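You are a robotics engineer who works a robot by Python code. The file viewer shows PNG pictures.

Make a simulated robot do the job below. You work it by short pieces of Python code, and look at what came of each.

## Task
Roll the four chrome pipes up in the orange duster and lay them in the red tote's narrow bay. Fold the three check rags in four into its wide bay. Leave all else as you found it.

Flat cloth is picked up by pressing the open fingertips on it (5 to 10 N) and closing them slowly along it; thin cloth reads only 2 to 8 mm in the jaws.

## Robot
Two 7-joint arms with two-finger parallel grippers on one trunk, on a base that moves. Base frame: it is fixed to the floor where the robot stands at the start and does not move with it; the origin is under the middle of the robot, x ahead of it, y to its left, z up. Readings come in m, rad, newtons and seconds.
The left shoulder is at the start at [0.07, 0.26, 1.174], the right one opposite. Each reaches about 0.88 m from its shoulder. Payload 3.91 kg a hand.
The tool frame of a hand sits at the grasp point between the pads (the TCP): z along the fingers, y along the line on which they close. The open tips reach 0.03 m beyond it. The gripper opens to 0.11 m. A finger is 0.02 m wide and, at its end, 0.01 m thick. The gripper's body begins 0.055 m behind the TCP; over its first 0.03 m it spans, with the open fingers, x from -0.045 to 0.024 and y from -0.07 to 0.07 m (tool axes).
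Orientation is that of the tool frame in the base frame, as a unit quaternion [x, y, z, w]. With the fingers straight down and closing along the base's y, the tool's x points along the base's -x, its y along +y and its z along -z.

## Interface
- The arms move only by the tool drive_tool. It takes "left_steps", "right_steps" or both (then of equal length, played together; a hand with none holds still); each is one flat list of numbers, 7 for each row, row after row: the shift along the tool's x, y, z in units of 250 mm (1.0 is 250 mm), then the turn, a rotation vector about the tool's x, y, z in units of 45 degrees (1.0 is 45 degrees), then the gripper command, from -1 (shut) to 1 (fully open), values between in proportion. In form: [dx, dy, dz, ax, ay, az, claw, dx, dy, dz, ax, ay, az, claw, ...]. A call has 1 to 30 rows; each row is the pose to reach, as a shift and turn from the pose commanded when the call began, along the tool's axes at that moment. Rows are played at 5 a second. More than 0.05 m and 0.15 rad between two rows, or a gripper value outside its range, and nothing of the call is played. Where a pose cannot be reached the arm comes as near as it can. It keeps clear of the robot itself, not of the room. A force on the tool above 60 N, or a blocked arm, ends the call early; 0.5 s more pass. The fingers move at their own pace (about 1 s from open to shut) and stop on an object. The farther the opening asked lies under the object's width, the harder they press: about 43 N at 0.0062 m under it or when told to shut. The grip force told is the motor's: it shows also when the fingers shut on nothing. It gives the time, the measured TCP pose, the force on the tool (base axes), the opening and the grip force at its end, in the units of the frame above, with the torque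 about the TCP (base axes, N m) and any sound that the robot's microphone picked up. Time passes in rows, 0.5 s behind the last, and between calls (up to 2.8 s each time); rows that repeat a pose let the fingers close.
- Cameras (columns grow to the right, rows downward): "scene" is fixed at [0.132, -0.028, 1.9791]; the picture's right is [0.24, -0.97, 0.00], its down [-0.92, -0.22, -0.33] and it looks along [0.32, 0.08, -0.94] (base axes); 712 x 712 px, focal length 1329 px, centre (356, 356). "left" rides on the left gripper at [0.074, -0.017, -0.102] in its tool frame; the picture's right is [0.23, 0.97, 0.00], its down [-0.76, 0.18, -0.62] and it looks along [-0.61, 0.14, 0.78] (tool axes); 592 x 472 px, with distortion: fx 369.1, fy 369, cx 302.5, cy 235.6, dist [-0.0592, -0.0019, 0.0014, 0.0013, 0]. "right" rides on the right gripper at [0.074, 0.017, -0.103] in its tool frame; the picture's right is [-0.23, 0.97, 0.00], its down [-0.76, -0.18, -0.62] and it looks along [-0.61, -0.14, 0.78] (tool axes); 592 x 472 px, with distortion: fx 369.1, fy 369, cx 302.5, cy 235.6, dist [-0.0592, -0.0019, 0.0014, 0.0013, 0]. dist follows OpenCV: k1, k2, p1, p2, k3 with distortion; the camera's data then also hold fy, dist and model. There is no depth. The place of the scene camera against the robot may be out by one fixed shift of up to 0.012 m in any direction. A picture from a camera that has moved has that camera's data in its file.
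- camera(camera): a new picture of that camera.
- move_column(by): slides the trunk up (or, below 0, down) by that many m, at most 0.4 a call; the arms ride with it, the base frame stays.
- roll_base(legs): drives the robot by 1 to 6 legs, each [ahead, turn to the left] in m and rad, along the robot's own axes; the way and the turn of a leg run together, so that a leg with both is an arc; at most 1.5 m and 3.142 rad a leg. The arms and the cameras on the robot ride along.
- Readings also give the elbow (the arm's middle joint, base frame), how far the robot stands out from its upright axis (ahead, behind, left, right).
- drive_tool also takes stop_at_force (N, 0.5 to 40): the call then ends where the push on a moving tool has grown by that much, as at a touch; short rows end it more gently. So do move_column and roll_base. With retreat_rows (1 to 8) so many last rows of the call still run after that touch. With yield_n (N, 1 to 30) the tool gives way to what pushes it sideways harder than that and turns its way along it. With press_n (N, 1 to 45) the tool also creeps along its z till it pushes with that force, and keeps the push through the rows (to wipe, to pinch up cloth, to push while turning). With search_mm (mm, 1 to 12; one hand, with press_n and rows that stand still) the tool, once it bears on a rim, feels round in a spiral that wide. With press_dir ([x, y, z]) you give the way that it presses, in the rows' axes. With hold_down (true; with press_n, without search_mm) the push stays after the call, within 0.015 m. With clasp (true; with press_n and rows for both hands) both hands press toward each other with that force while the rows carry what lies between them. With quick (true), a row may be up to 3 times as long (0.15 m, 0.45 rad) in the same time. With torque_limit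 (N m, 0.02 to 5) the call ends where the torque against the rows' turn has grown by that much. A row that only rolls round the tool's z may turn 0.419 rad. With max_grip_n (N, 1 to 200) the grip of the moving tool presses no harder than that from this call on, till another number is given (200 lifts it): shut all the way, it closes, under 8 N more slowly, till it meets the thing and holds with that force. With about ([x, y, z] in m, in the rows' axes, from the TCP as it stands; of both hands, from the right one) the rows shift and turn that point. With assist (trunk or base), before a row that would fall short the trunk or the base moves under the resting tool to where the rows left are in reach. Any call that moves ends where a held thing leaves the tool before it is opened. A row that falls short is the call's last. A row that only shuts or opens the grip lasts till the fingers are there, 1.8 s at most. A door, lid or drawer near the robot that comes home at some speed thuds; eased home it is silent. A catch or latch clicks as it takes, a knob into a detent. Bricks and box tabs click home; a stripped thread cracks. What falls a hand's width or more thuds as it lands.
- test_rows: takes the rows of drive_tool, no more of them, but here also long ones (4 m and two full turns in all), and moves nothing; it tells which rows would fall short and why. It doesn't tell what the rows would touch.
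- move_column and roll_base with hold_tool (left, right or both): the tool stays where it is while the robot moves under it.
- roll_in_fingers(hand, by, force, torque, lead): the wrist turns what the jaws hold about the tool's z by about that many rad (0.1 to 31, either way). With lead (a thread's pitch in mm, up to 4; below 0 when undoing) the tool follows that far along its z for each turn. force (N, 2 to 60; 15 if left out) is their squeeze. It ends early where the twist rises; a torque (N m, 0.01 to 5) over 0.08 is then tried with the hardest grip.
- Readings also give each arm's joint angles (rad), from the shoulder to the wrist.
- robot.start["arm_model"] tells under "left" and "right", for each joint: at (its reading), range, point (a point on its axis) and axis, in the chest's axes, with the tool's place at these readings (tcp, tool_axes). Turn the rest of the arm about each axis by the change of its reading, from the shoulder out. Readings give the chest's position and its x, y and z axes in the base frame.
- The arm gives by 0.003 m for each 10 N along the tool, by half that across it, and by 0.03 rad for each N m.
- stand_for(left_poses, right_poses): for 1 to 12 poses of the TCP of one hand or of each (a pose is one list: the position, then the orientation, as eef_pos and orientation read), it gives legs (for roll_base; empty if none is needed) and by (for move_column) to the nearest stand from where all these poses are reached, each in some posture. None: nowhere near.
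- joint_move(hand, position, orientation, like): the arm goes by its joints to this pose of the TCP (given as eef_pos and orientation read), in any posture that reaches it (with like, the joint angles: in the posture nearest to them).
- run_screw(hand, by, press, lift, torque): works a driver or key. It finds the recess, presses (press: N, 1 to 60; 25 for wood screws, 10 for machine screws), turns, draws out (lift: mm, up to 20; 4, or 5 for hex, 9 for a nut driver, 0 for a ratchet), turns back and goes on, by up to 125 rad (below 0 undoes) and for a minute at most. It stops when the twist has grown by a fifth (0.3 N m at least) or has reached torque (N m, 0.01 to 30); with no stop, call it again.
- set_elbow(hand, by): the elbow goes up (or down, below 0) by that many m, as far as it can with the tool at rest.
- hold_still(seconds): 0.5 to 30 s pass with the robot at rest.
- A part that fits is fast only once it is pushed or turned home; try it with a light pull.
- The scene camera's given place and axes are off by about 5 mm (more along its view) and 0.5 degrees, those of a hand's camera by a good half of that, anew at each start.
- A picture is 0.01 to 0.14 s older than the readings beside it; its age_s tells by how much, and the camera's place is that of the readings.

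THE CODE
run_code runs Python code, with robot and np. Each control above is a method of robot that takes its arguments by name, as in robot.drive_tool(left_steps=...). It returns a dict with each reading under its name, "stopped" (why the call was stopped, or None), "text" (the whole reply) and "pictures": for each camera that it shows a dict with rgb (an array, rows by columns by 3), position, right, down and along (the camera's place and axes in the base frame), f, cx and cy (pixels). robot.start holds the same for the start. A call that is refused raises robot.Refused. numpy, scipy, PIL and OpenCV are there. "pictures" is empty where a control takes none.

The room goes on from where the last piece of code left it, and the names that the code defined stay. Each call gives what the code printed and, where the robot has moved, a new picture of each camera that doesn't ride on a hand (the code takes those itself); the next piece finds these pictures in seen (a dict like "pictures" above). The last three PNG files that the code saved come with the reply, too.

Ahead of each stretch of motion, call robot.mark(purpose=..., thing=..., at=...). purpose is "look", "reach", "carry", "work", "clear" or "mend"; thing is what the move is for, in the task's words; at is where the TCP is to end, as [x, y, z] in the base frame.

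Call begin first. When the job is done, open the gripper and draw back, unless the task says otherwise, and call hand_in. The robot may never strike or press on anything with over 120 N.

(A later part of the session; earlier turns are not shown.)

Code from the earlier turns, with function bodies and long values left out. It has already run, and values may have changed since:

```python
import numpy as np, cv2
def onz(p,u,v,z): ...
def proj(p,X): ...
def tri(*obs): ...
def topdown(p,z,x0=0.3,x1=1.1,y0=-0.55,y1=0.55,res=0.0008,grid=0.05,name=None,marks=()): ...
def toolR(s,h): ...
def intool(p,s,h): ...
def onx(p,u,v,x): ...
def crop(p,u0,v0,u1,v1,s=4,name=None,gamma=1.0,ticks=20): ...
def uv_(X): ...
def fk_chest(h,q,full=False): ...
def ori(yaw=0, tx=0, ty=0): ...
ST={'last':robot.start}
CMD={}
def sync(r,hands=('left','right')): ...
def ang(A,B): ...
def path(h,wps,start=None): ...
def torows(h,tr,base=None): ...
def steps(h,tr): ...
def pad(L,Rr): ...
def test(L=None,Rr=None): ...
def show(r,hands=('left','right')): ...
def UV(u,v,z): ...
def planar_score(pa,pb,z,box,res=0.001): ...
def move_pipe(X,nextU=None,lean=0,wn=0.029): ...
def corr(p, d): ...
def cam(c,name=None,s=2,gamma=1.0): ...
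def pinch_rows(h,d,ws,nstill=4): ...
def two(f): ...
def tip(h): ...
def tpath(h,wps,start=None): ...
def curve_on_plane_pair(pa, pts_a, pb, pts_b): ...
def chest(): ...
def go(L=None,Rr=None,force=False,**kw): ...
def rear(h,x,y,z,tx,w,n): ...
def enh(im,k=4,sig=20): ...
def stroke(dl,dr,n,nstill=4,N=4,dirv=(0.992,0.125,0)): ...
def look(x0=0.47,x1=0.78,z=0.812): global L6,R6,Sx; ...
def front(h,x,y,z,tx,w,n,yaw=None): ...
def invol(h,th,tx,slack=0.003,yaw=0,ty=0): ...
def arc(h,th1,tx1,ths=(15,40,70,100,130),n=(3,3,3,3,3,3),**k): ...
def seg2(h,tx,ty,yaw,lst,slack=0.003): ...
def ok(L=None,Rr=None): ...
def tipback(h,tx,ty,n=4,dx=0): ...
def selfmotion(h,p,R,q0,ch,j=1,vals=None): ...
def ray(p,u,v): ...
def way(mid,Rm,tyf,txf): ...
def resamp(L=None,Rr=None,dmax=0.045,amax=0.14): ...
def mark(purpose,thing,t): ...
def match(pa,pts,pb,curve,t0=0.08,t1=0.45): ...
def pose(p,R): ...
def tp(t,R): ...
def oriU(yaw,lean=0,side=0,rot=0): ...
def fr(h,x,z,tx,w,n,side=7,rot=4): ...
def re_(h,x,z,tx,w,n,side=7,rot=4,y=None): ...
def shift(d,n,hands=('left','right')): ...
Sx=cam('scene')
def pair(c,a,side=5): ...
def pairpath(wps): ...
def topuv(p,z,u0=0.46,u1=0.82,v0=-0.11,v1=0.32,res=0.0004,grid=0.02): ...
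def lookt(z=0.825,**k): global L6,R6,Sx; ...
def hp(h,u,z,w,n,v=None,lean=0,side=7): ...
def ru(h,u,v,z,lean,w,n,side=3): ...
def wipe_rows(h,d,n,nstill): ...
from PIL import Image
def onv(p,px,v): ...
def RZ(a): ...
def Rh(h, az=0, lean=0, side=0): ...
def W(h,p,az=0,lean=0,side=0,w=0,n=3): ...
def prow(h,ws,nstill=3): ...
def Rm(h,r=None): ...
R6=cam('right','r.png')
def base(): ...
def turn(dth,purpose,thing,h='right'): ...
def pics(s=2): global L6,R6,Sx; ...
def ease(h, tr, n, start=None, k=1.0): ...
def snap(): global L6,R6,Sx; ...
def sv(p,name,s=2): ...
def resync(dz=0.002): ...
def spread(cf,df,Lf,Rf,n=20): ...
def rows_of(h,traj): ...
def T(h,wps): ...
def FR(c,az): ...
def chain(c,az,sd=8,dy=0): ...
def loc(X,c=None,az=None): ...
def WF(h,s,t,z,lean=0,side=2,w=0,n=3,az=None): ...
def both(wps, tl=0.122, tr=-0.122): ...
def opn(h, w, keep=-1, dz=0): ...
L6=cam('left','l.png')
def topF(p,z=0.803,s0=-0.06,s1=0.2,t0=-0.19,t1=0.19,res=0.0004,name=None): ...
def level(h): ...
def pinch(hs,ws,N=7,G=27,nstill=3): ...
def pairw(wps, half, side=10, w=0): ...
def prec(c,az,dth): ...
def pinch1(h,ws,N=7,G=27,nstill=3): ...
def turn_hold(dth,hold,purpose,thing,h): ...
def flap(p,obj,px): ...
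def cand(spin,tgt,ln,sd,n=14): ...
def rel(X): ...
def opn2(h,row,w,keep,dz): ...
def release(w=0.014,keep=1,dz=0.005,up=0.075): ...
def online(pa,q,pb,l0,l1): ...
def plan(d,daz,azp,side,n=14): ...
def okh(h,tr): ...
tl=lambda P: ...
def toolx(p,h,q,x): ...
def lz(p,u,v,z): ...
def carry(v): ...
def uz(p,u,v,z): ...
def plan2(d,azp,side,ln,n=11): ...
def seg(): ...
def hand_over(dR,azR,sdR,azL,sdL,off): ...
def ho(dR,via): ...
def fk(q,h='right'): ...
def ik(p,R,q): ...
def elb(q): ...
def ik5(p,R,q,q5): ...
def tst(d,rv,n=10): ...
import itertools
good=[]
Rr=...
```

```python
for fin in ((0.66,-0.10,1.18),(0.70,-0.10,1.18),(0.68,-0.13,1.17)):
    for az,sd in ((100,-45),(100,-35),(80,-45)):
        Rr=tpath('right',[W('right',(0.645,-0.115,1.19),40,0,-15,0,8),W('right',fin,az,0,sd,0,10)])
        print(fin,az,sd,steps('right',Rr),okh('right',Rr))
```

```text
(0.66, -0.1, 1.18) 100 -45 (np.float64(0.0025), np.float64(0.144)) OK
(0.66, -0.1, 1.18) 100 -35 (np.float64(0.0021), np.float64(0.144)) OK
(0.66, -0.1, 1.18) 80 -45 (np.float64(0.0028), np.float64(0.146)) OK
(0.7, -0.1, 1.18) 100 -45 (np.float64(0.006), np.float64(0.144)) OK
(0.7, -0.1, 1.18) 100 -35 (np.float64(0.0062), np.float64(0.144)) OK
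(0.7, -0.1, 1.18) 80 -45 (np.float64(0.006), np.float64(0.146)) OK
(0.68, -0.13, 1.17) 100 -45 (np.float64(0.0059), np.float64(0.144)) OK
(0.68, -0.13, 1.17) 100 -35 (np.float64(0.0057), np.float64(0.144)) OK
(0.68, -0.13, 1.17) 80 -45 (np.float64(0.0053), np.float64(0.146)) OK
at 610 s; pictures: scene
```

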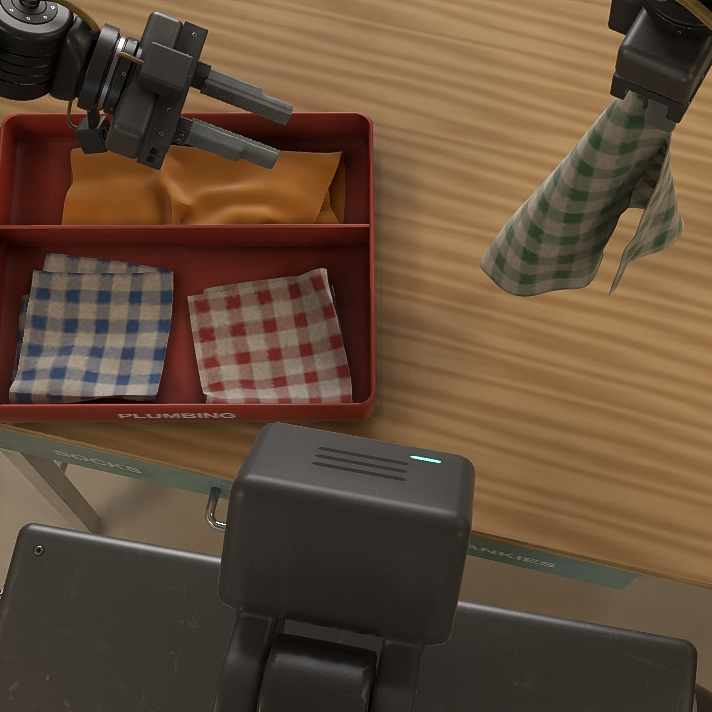

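```python
Rr=tpath('right',[W('right',(0.645,-0.115,1.19),50,0,-16,0,9),W('right',(0.67,-0.10,1.19),122,0,-45,0,12)])
Rr=ease('right',Rr,23,k=0.15)
L=ease('left',tpath('left',[W('left',(0.62,0.10,0.985),5,0,76,0.03,10)]),12,k=0.7)
print(steps('right',Rr),ok(L,Rr)[1][:300])
mark('work','green check rag (turn its free corner to the left hand)',Rr)
r=go(L,Rr)
```

```text
(np.float64(0.0018), np.float64(0.143)) every row is in reach
t 614.9 stopped: None | ["left joints allow a turn about the tool's z of: [4.363, -1.92]", "right joints allow a turn about the tool's z of: [3.316, -2.618]"]
  left [0.618 0.129 0.99 ] err [ 0.     0.    -0.002] 0.006 F [-0.7, 0.0, -0.7] w 0.0315 0.0 q [1.471, 0.815, -2.016, 1.84, 0.091, 0.476, 1.199]
  right [ 0.652 -0.111  1.209] err [-0.    -0.    -0.002] 0.004 F [-0.1, -0.1, 0.1] w 0.002 25.9 q [2.508, 0.55, -2.15, 2.241, -0.742, -0.14, -0.377]
at 615 s; pictures: scene
```

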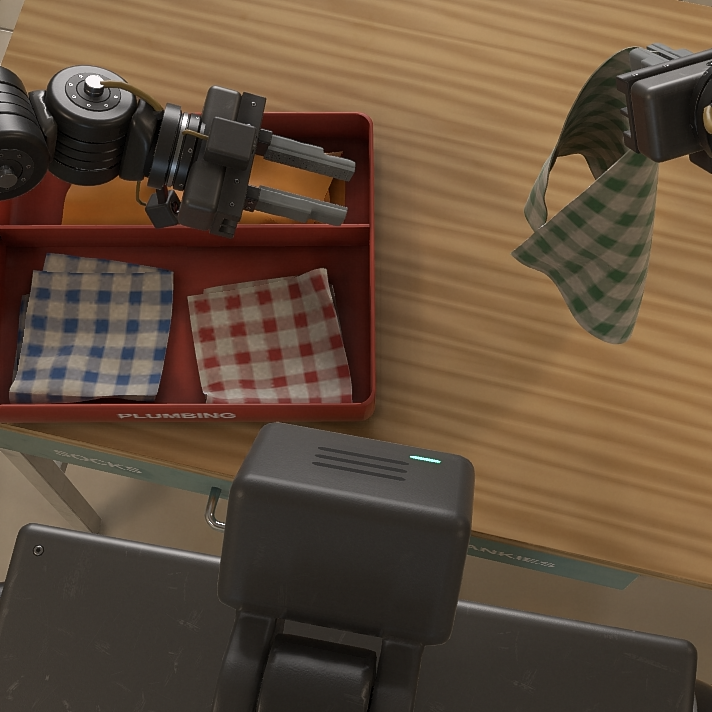

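```python
snap(); crop(L6,0,0,592,330,2,'c.png',0.7); crop(R6,100,0,500,300,3,'a.png',0.7); crop(Sx,450,30,712,300,4,'b.png',0.7)
```

```text
at 618 s; pictures: c.png, a.png, b.png
```

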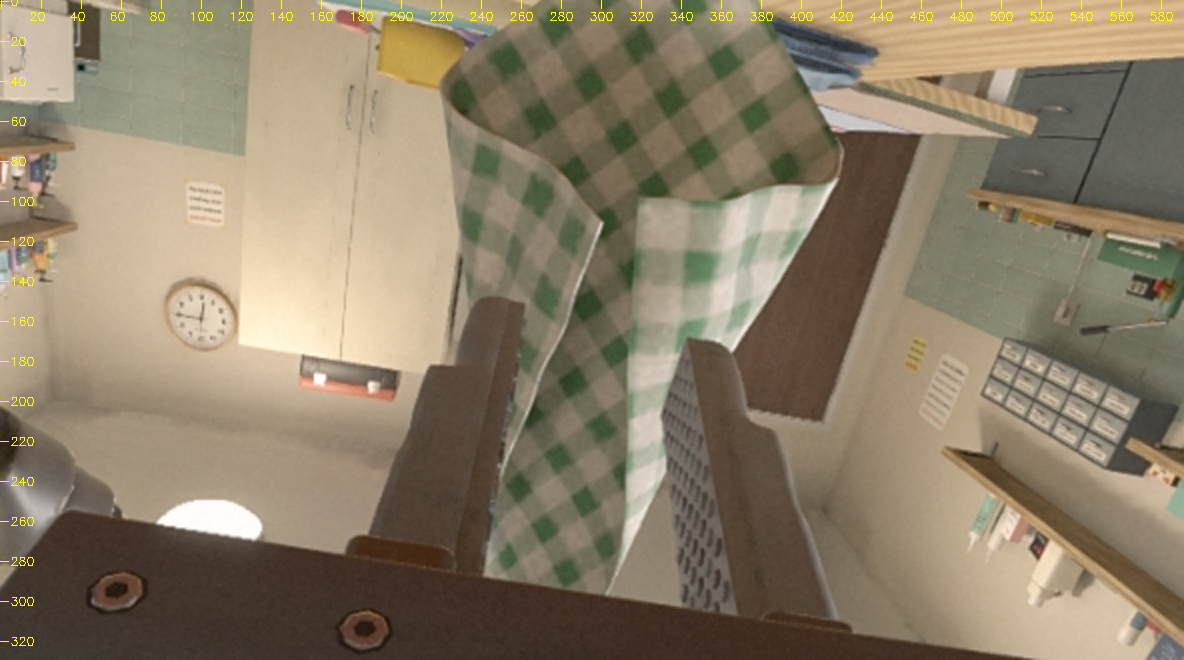

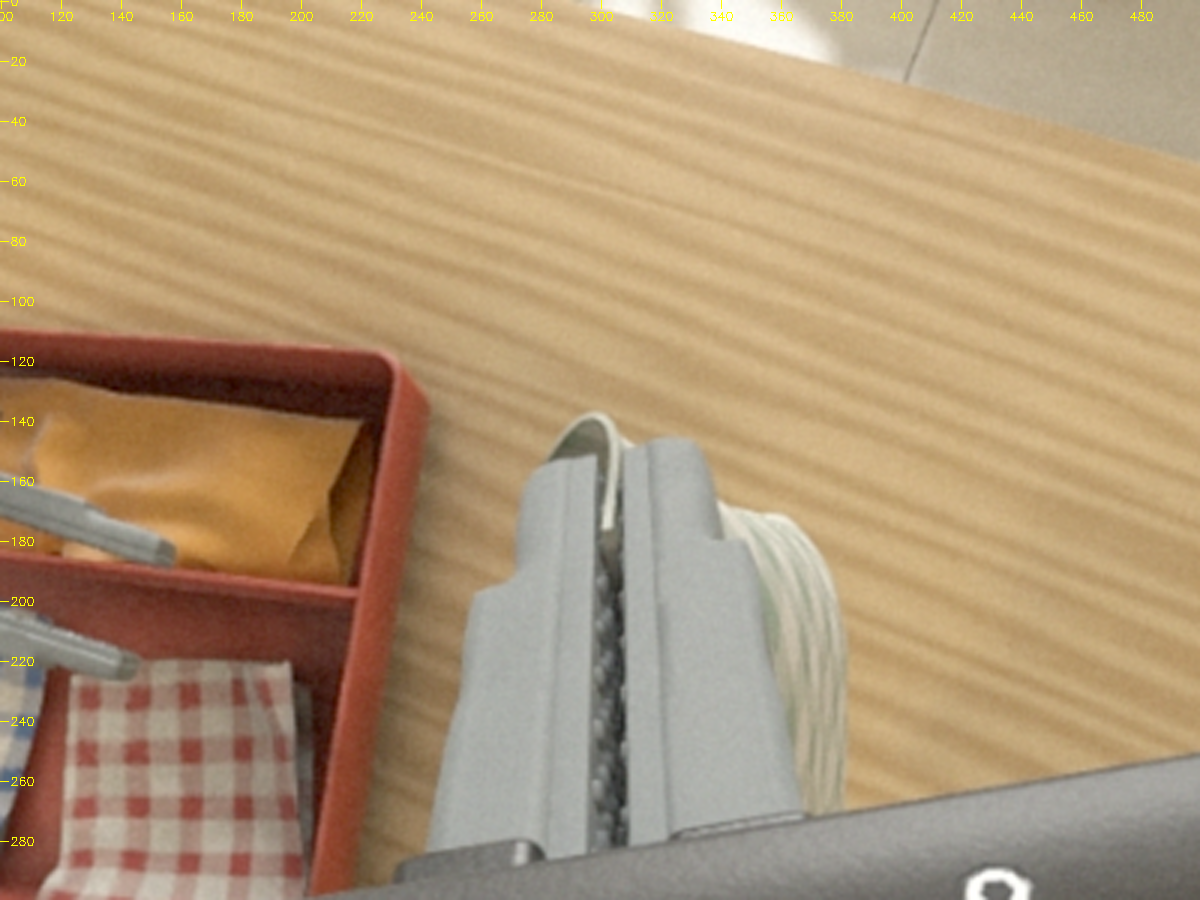

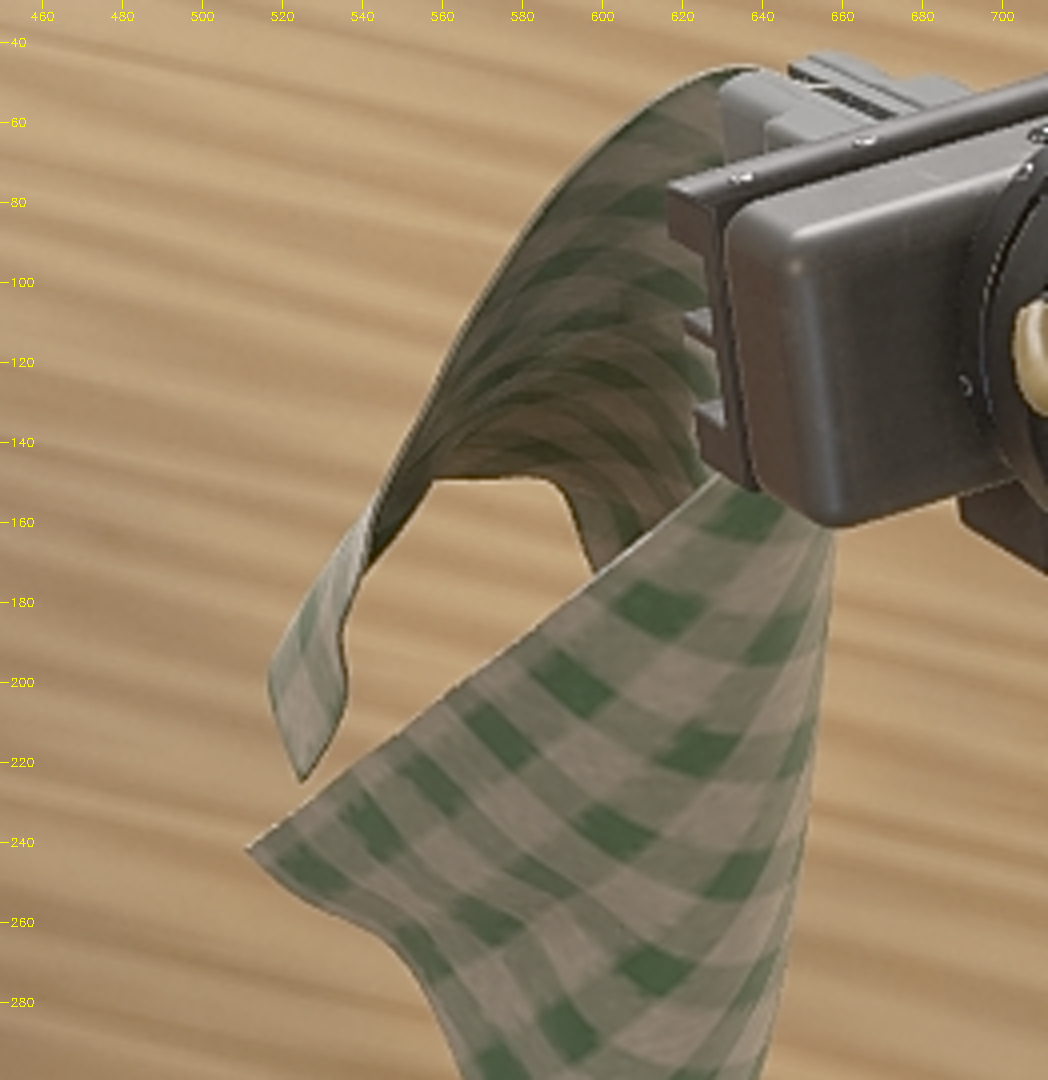

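```python
snap(); crop(L6,210,30,350,200,6,'c.png',0.7); crop(Sx,490,170,620,330,6,'b.png',0.7)
Rl=Rm('left'); pl=np.array(ST['last']['left_eef_pos'])
for s in (-1,1): print(proj(Sx,np.array([pl+Rl@[-0.008,s*0.0157,0.03]])).round(1))
crop(Sx,310,140,370,235,8,'a.png',0.7)
print('H',tri((L6,300,111),(Sx,509,233)),'t1',tri((L6,319,99),(Sx,523,215)))
```

```text
[[345.3 196.6]]
[[351.4 162.8]]
H (array([ 0.627, -0.039,  0.965]), [0.0093, 0.0093]) t1 (array([ 0.645, -0.048,  0.957]), [0.0045, 0.0045])
at 619 s; pictures: c.png, b.png, a.png
```

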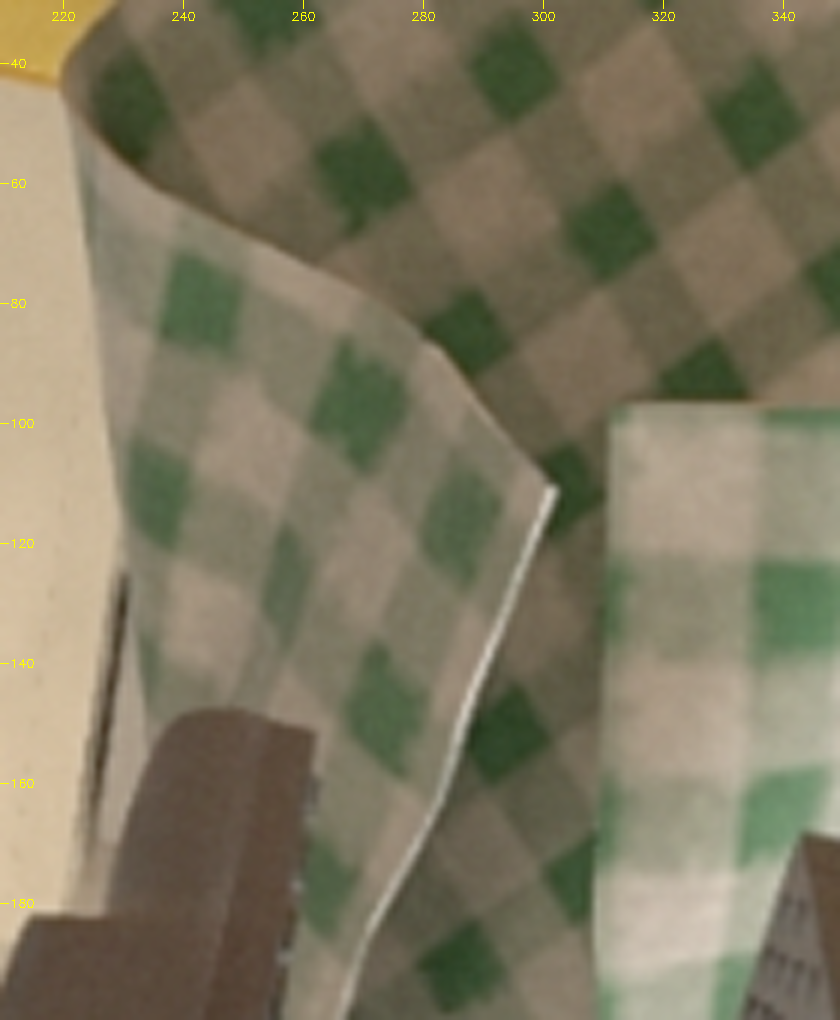

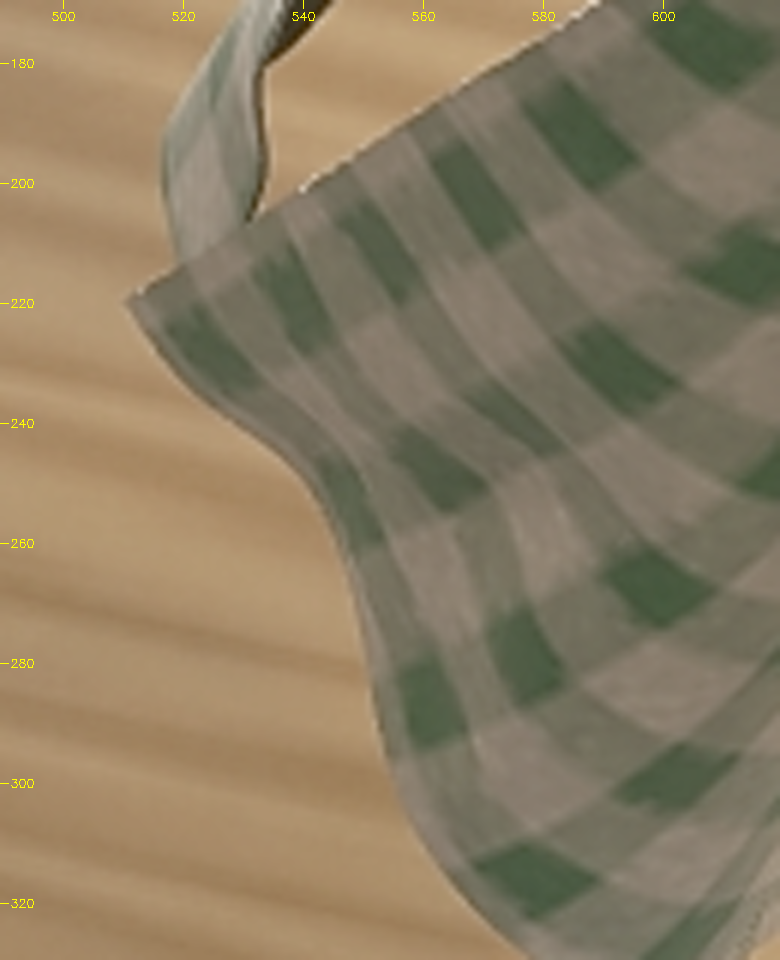

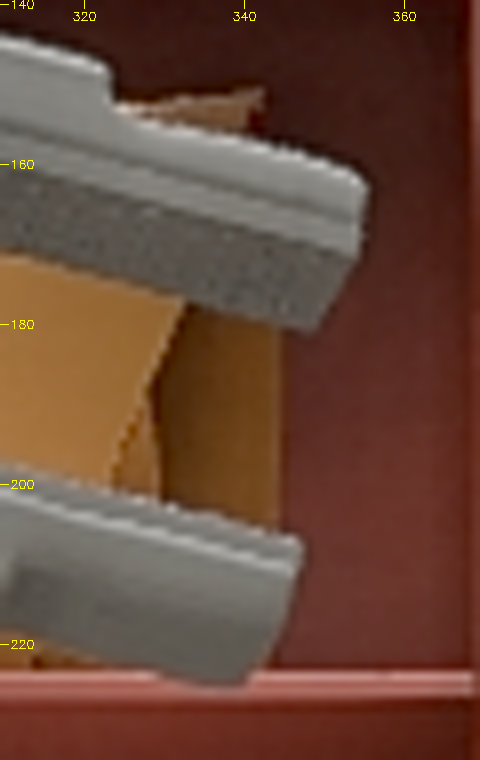

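```python
snap(); crop(L6,210,30,350,200,6,'c.png',0.7); crop(Sx,490,170,620,330,6,'b.png',0.7)
```

```text
at 619 s; pictures: c.png, b.png
```

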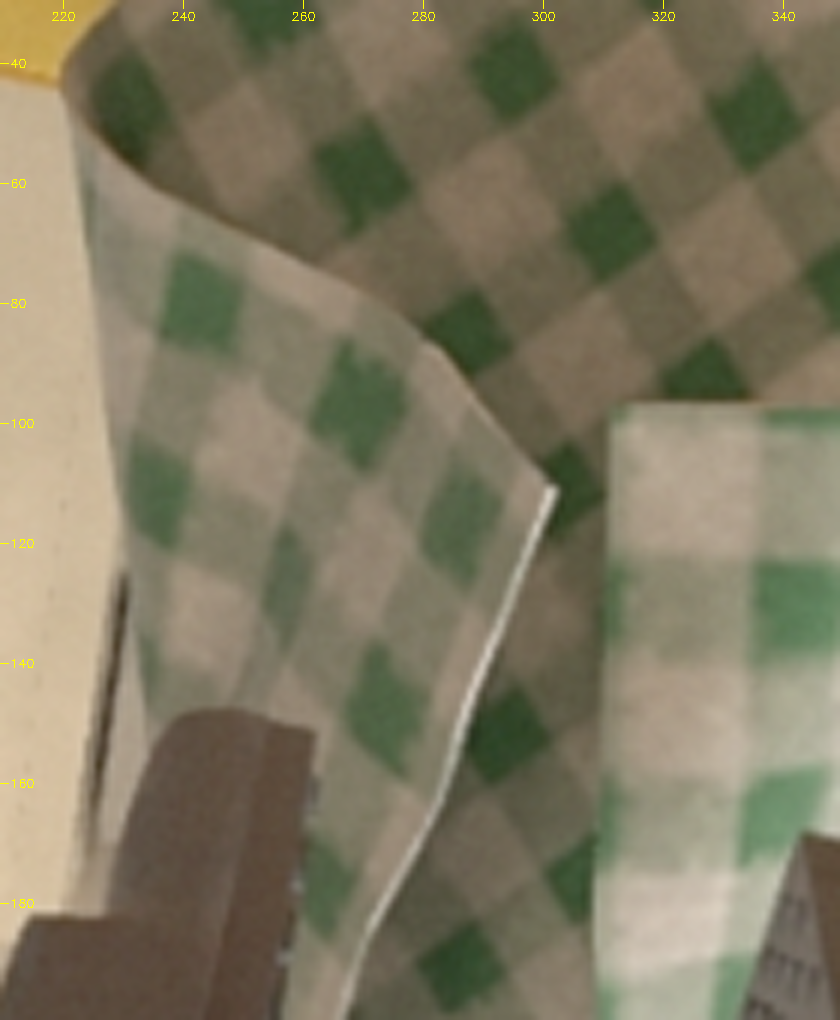

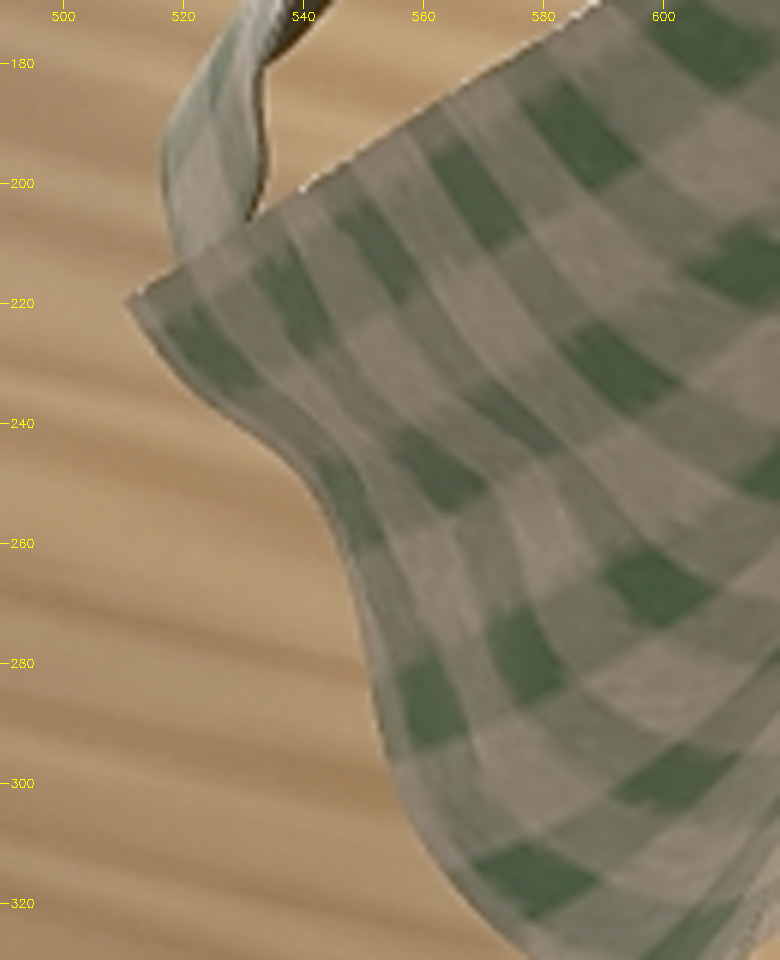

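```python
snap(); crop(L6,210,30,350,200,6,'c.png',0.7); crop(Sx,490,170,620,330,6,'b.png',0.7)
```

```text
at 619 s; pictures: c.png, b.png
```

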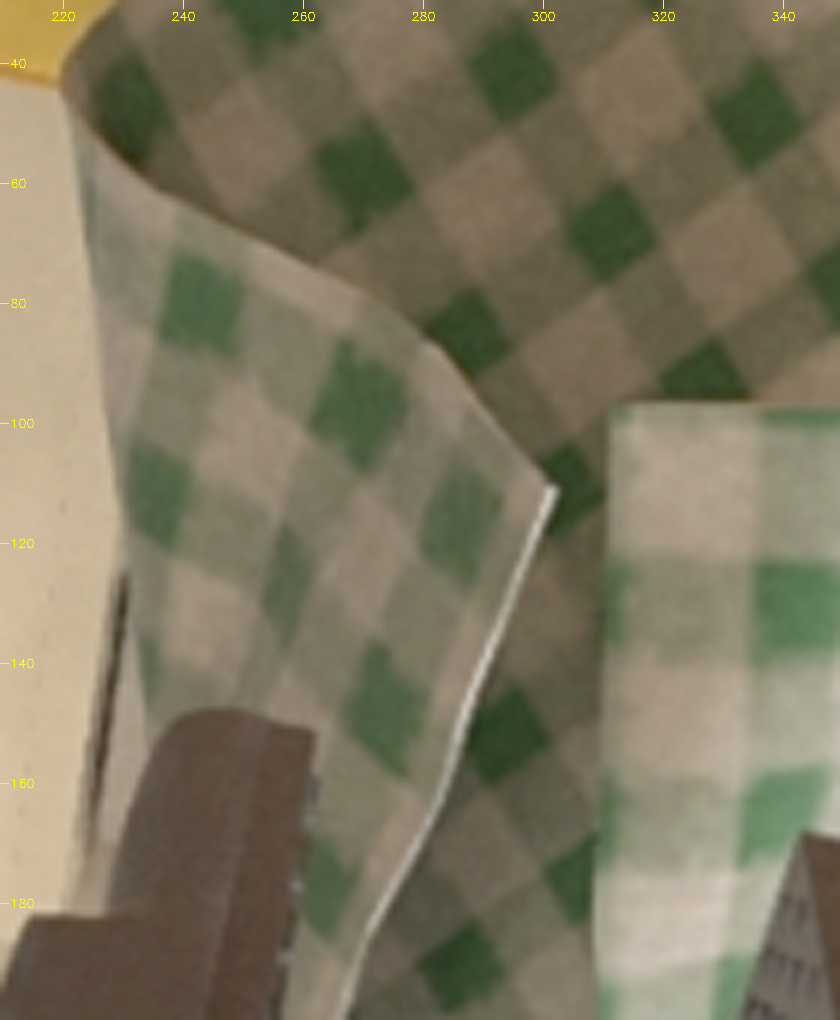

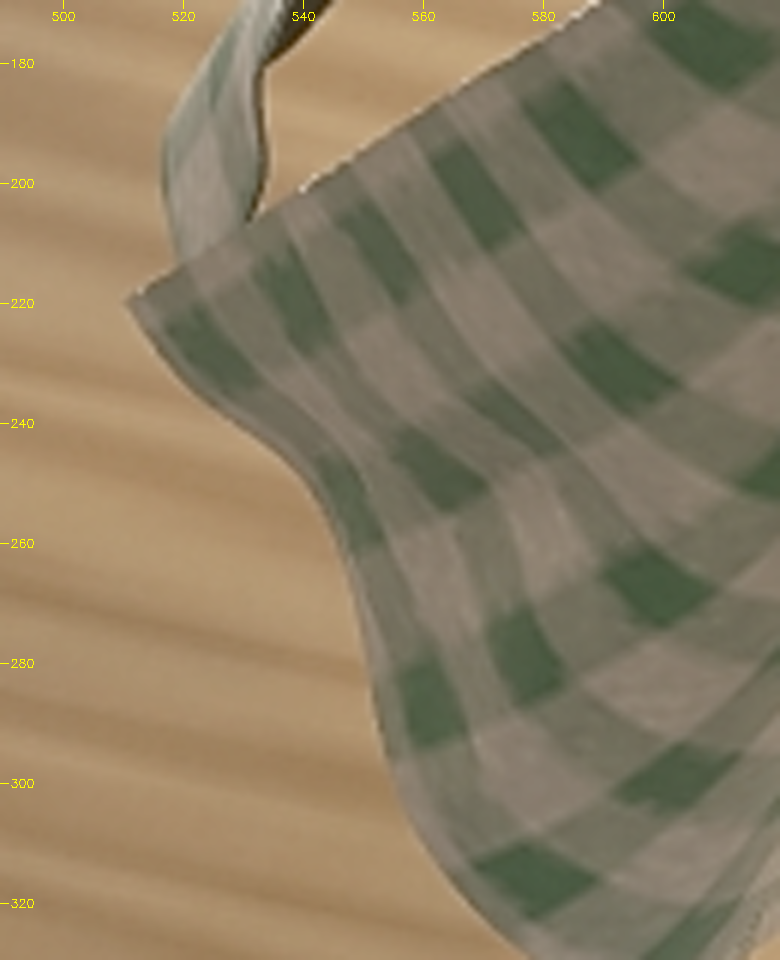

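```python
off=np.array([2.5,9.5]); T3=lambda a,b: tri((L6,*a),(Sx,*(np.array(b)-off)))
H=T3((302,110),(510.5,219.5)); q11=T3((286,115),(524.5,229)); q21=T3((269,97),(548,253)); q12=T3((274,147),(538,219)); t1=T3((311,97),(525,222))
for n,x in (('H',H),('q11',q11),('q21',q21),('q12',q12),('t1',t1)): print(n,x)
e1=q21[0]-q11[0]; e4=q12[0]-q11[0]; print(e1,np.linalg.norm(e1),e4,np.linalg.norm(e4))
e1/=np.linalg.norm(e1); e4/=np.linalg.norm(e4); print('az e1',np.degrees(np.arctan2(e1[1],e1[0])),'dip',np.degrees(np.arcsin(-e1[2])),'e4',e4,'n',np.cross(e1,e4))
```

```text
H (array([ 0.636, -0.036,  0.968]), [0.0, 0.0])
q11 (array([ 0.626, -0.049,  0.975]), [0.0001, 0.0001])
q21 (array([ 0.613, -0.072,  0.967]), [0.0004, 0.0004])
q12 (array([ 0.624, -0.057,  1.003]), [0.0004, 0.0004])
t1 (array([ 0.642, -0.048,  0.958]), [0.0006, 0.0006])
[-0.013 -0.024 -0.009] 0.028391900253417358 [-0.003 -0.008  0.028] 0.02935796314460526
az e1 -119.40383901808333 dip 17.42043789134469 e4 [-0.102 -0.283  0.954] n [-0.877  0.477  0.047]
at 619 s; pictures: none, as the robot has not moved
```

```python
Hc=H[0]; R=Rh('left',-30,0,73); print(R.T@e1,R.T@e4,R.T@(t1[0]-Hc))
g=Hc+R@[-0.011,-0.005,0.021]; pre=g-0.056*R[:,2]
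L=ease('left',tpath('left',[(pre,R,0.024,8)]),8,k=0.5); print(steps('left',L),ok(L+tpath('left',[(g,R,0.024,3)],start=L[-1]),None)[1][:200])
mark('reach','green check rag (second corner)',L)
r=go(L,None)
snap(); crop(L6,200,20,400,220,5,'c.png',0.7); crop(Sx,440,130,620,310,5,'b.png',0.7); print(proj(L6,np.array([Hc])))
```

```text
[0.007 0.01  1.   ] [-0.999  0.053  0.004] [0.007 0.012 0.01 ]
(np.float64(0.0253), np.float64(0.13)) every row is in reach
t 621.1 stopped: None | ["left joints allow a turn about the tool's z of: [5.236, -2.967]"]
  left [0.661 0.018 0.996] err [ 0.     0.001 -0.002] 0.003 F [-0.6, -0.1, -0.2] w 0.0256 0.0 q [1.513, 0.272, -2.021, 1.175, -0.051, 1.187, 1.143]
[[318.393 127.901]]
at 621 s; pictures: scene, c.png, b.png
```

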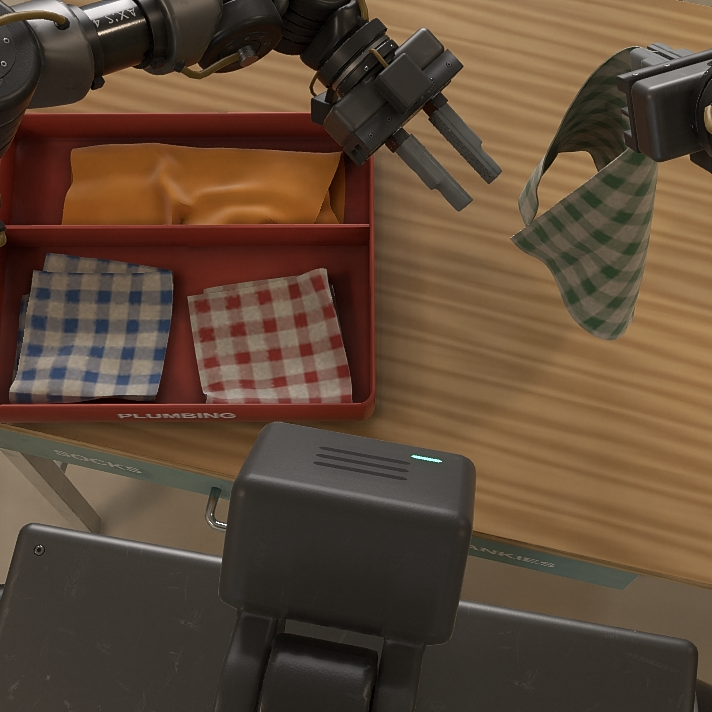

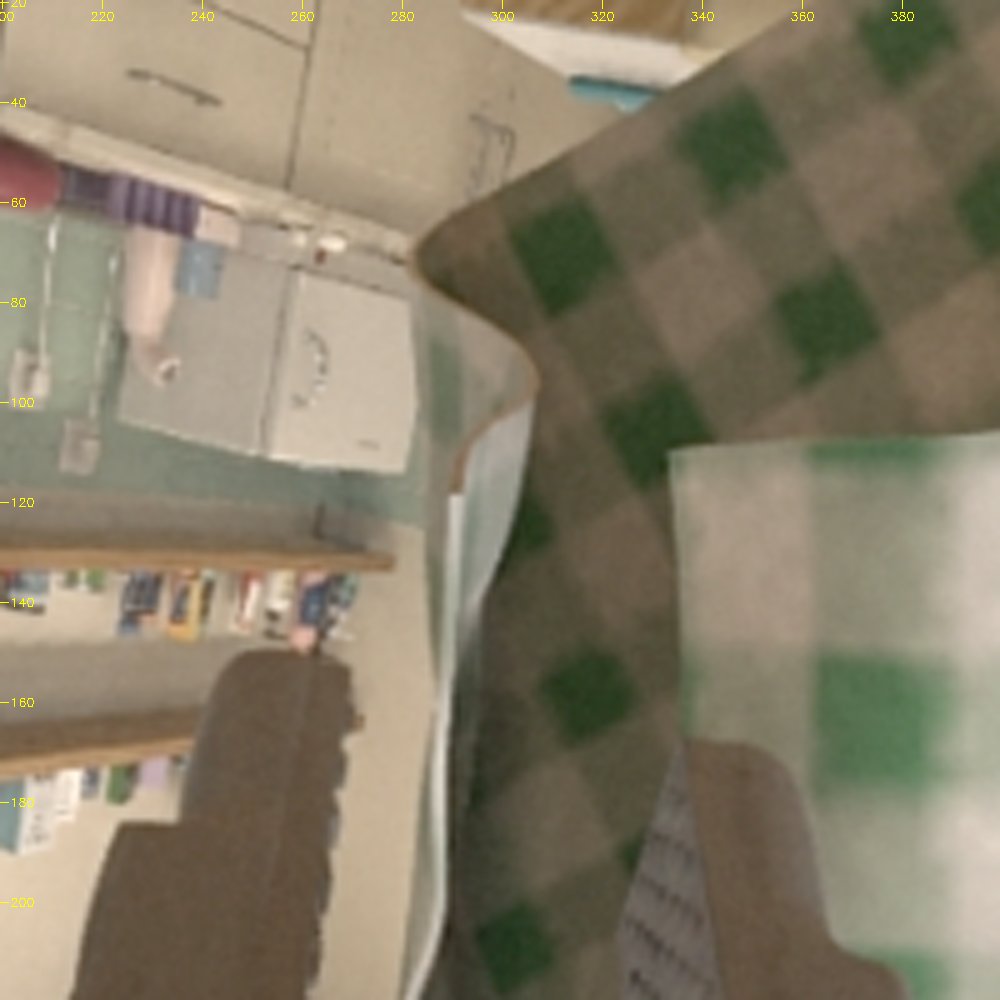

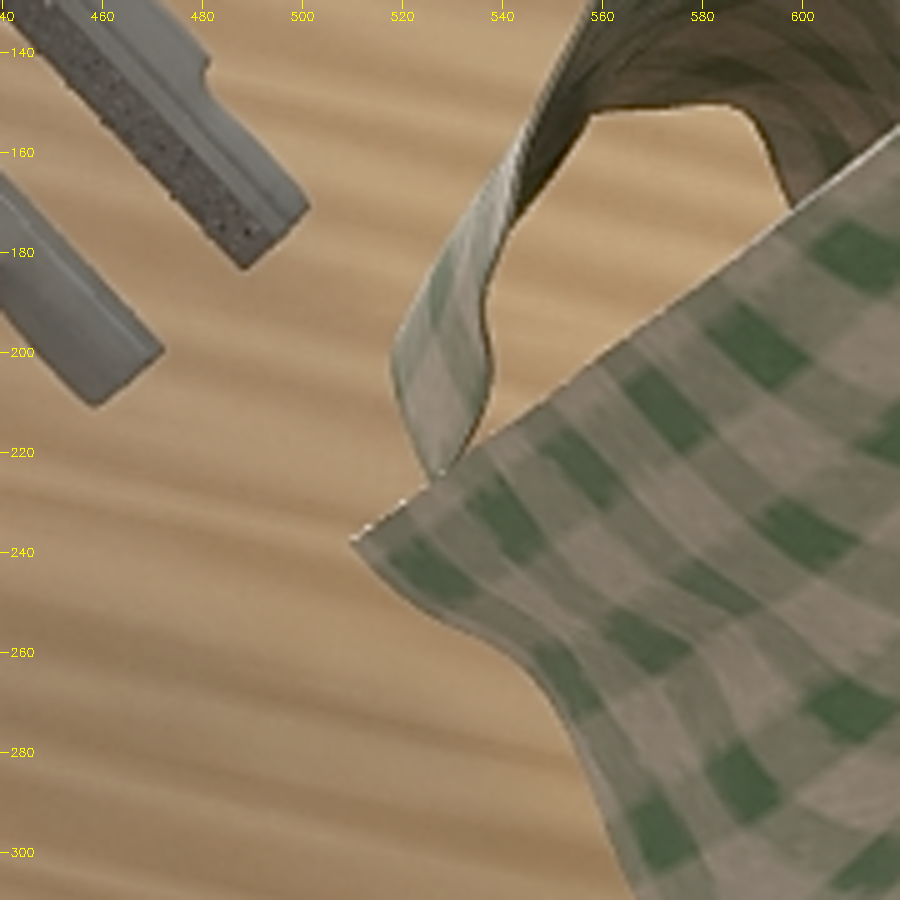

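```python
robot.mark(purpose='look',thing='green check rag (wait till it stops swaying)',at=[float(x) for x in CMD['left'][0]])
ims=[]
for i in range(5):
    r=robot.hold_still(seconds=0.5); ST['last']=r
    p=robot.camera(camera='left')['pictures']['left']; ims.append(crop(p,270,80,350,180,3,None,0.7))
Image.fromarray(np.hstack(ims)).save('a.png'); print(r['t'])
snap(); crop(L6,200,20,400,220,5,'c.png',0.7); crop(Sx,440,130,620,310,5,'b.png',0.7)
```

```text
624.7
at 625 s; pictures: scene, a.png, c.png, b.png
```

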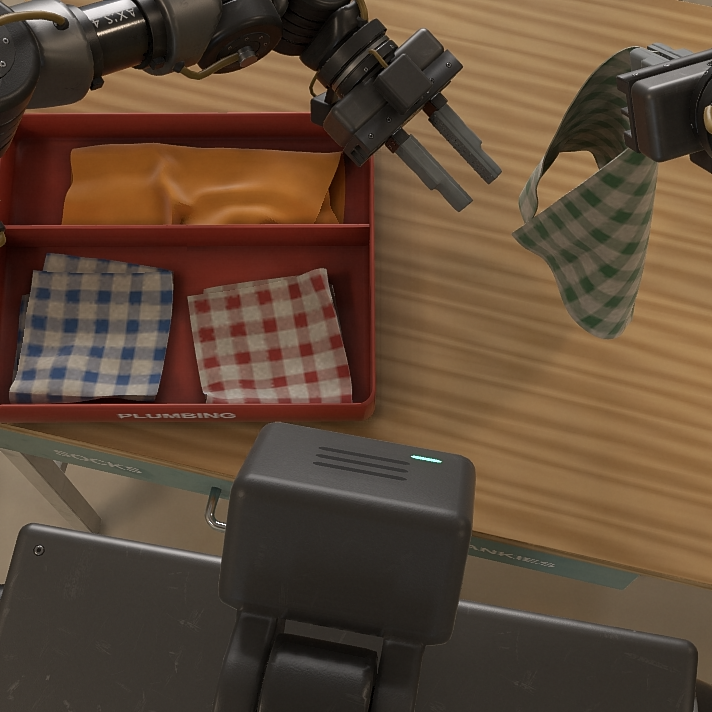

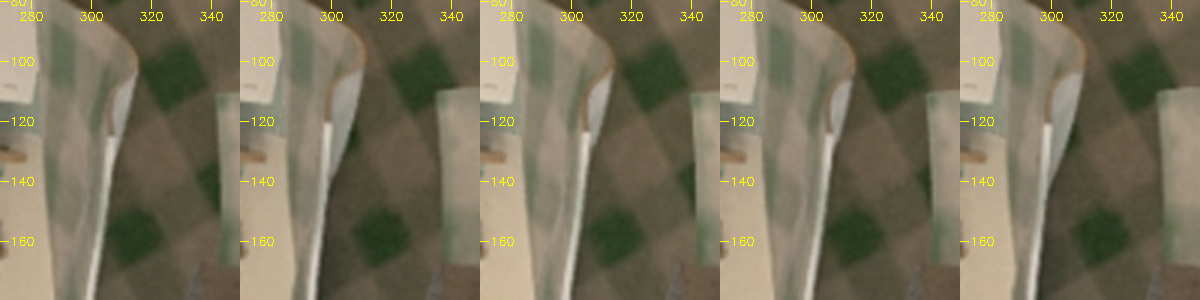

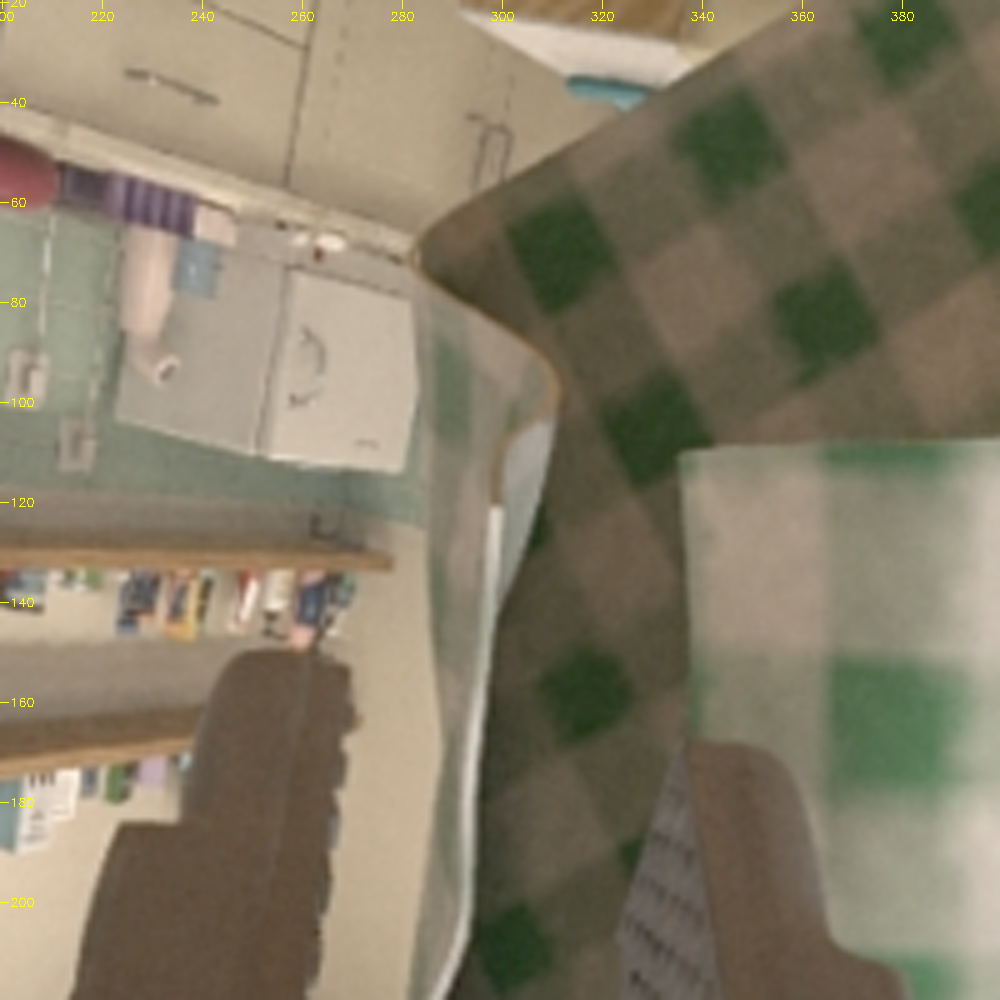

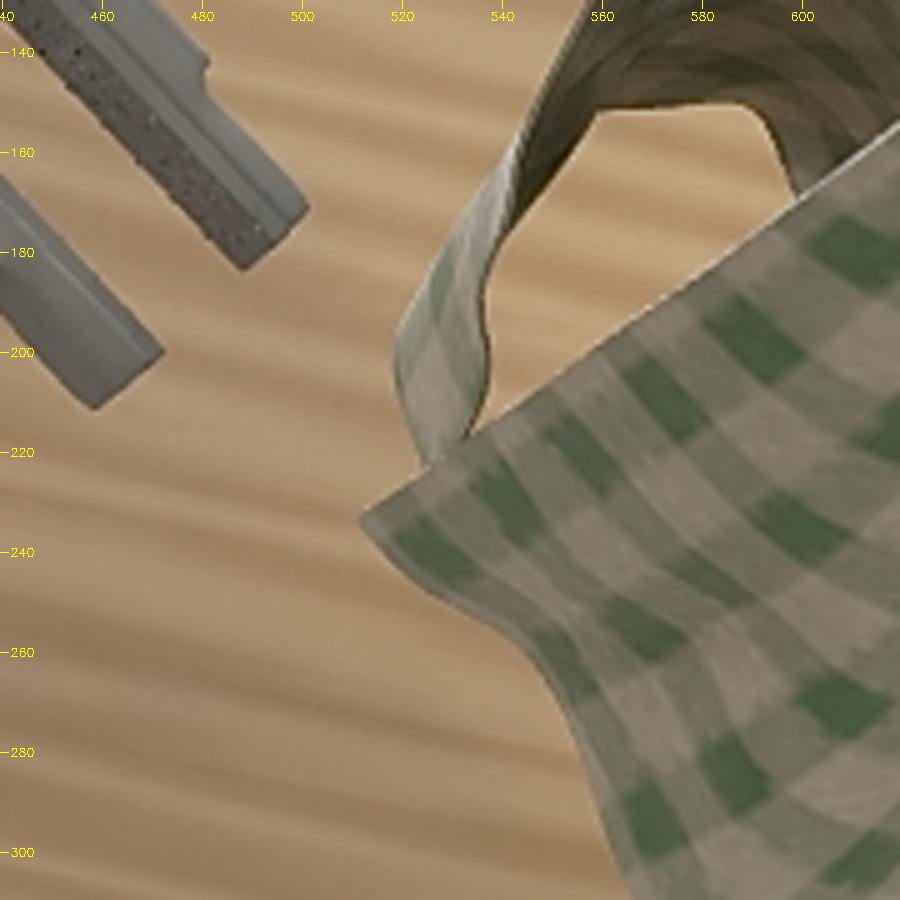

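```python
Rl=Rm('left'); pl=np.array(ST['last']['left_eef_pos']); tll=lambda P:(Rl.T@(np.array(P)-pl)).round(4)
X,e=T3((298.5,121),(511.5,233)); Y,e2=T3((335.5,109.5),(527,225)); print(tll(X),e,tll(Y),e2)
h_=tll(X)+[0,0.002,0]
p,R,w=CMD['left']; sh=np.array([h_[0]-0.011,h_[1]-0.006,h_[2]-0.009]); print(sh)
g=p+R@sh; mid=p+R@(sh*[1,1,0.4])
tr=ease('left',[(mid,R,w),(g,R,w)],6,k=0.5)
mark('reach','green check rag (second corner)',tr)
r=go(tr,None)
snap(); crop(L6,200,60,400,260,5,'c.png',0.7); crop(Sx,440,130,620,310,5,'b.png',0.7)
```

```text
[ 0.007 -0.004  0.073] [0.0004, 0.0004] [0.014 0.014 0.079] [0.0011, 0.0011]
[-0.004 -0.007  0.065]
t 626.4 stopped: None | ["left joints allow a turn about the tool's z of: [4.712, -2.618]"]
  left [ 0.623 -0.032  0.981] err [ 0.     0.001 -0.002] 0.003 F [-0.5, 0.1, -0.3] w 0.0256 0.1 q [1.485, 0.234, -1.998, 1.304, -0.065, 1.011, 1.14]
at 628 s; pictures: scene, c.png, b.png
```

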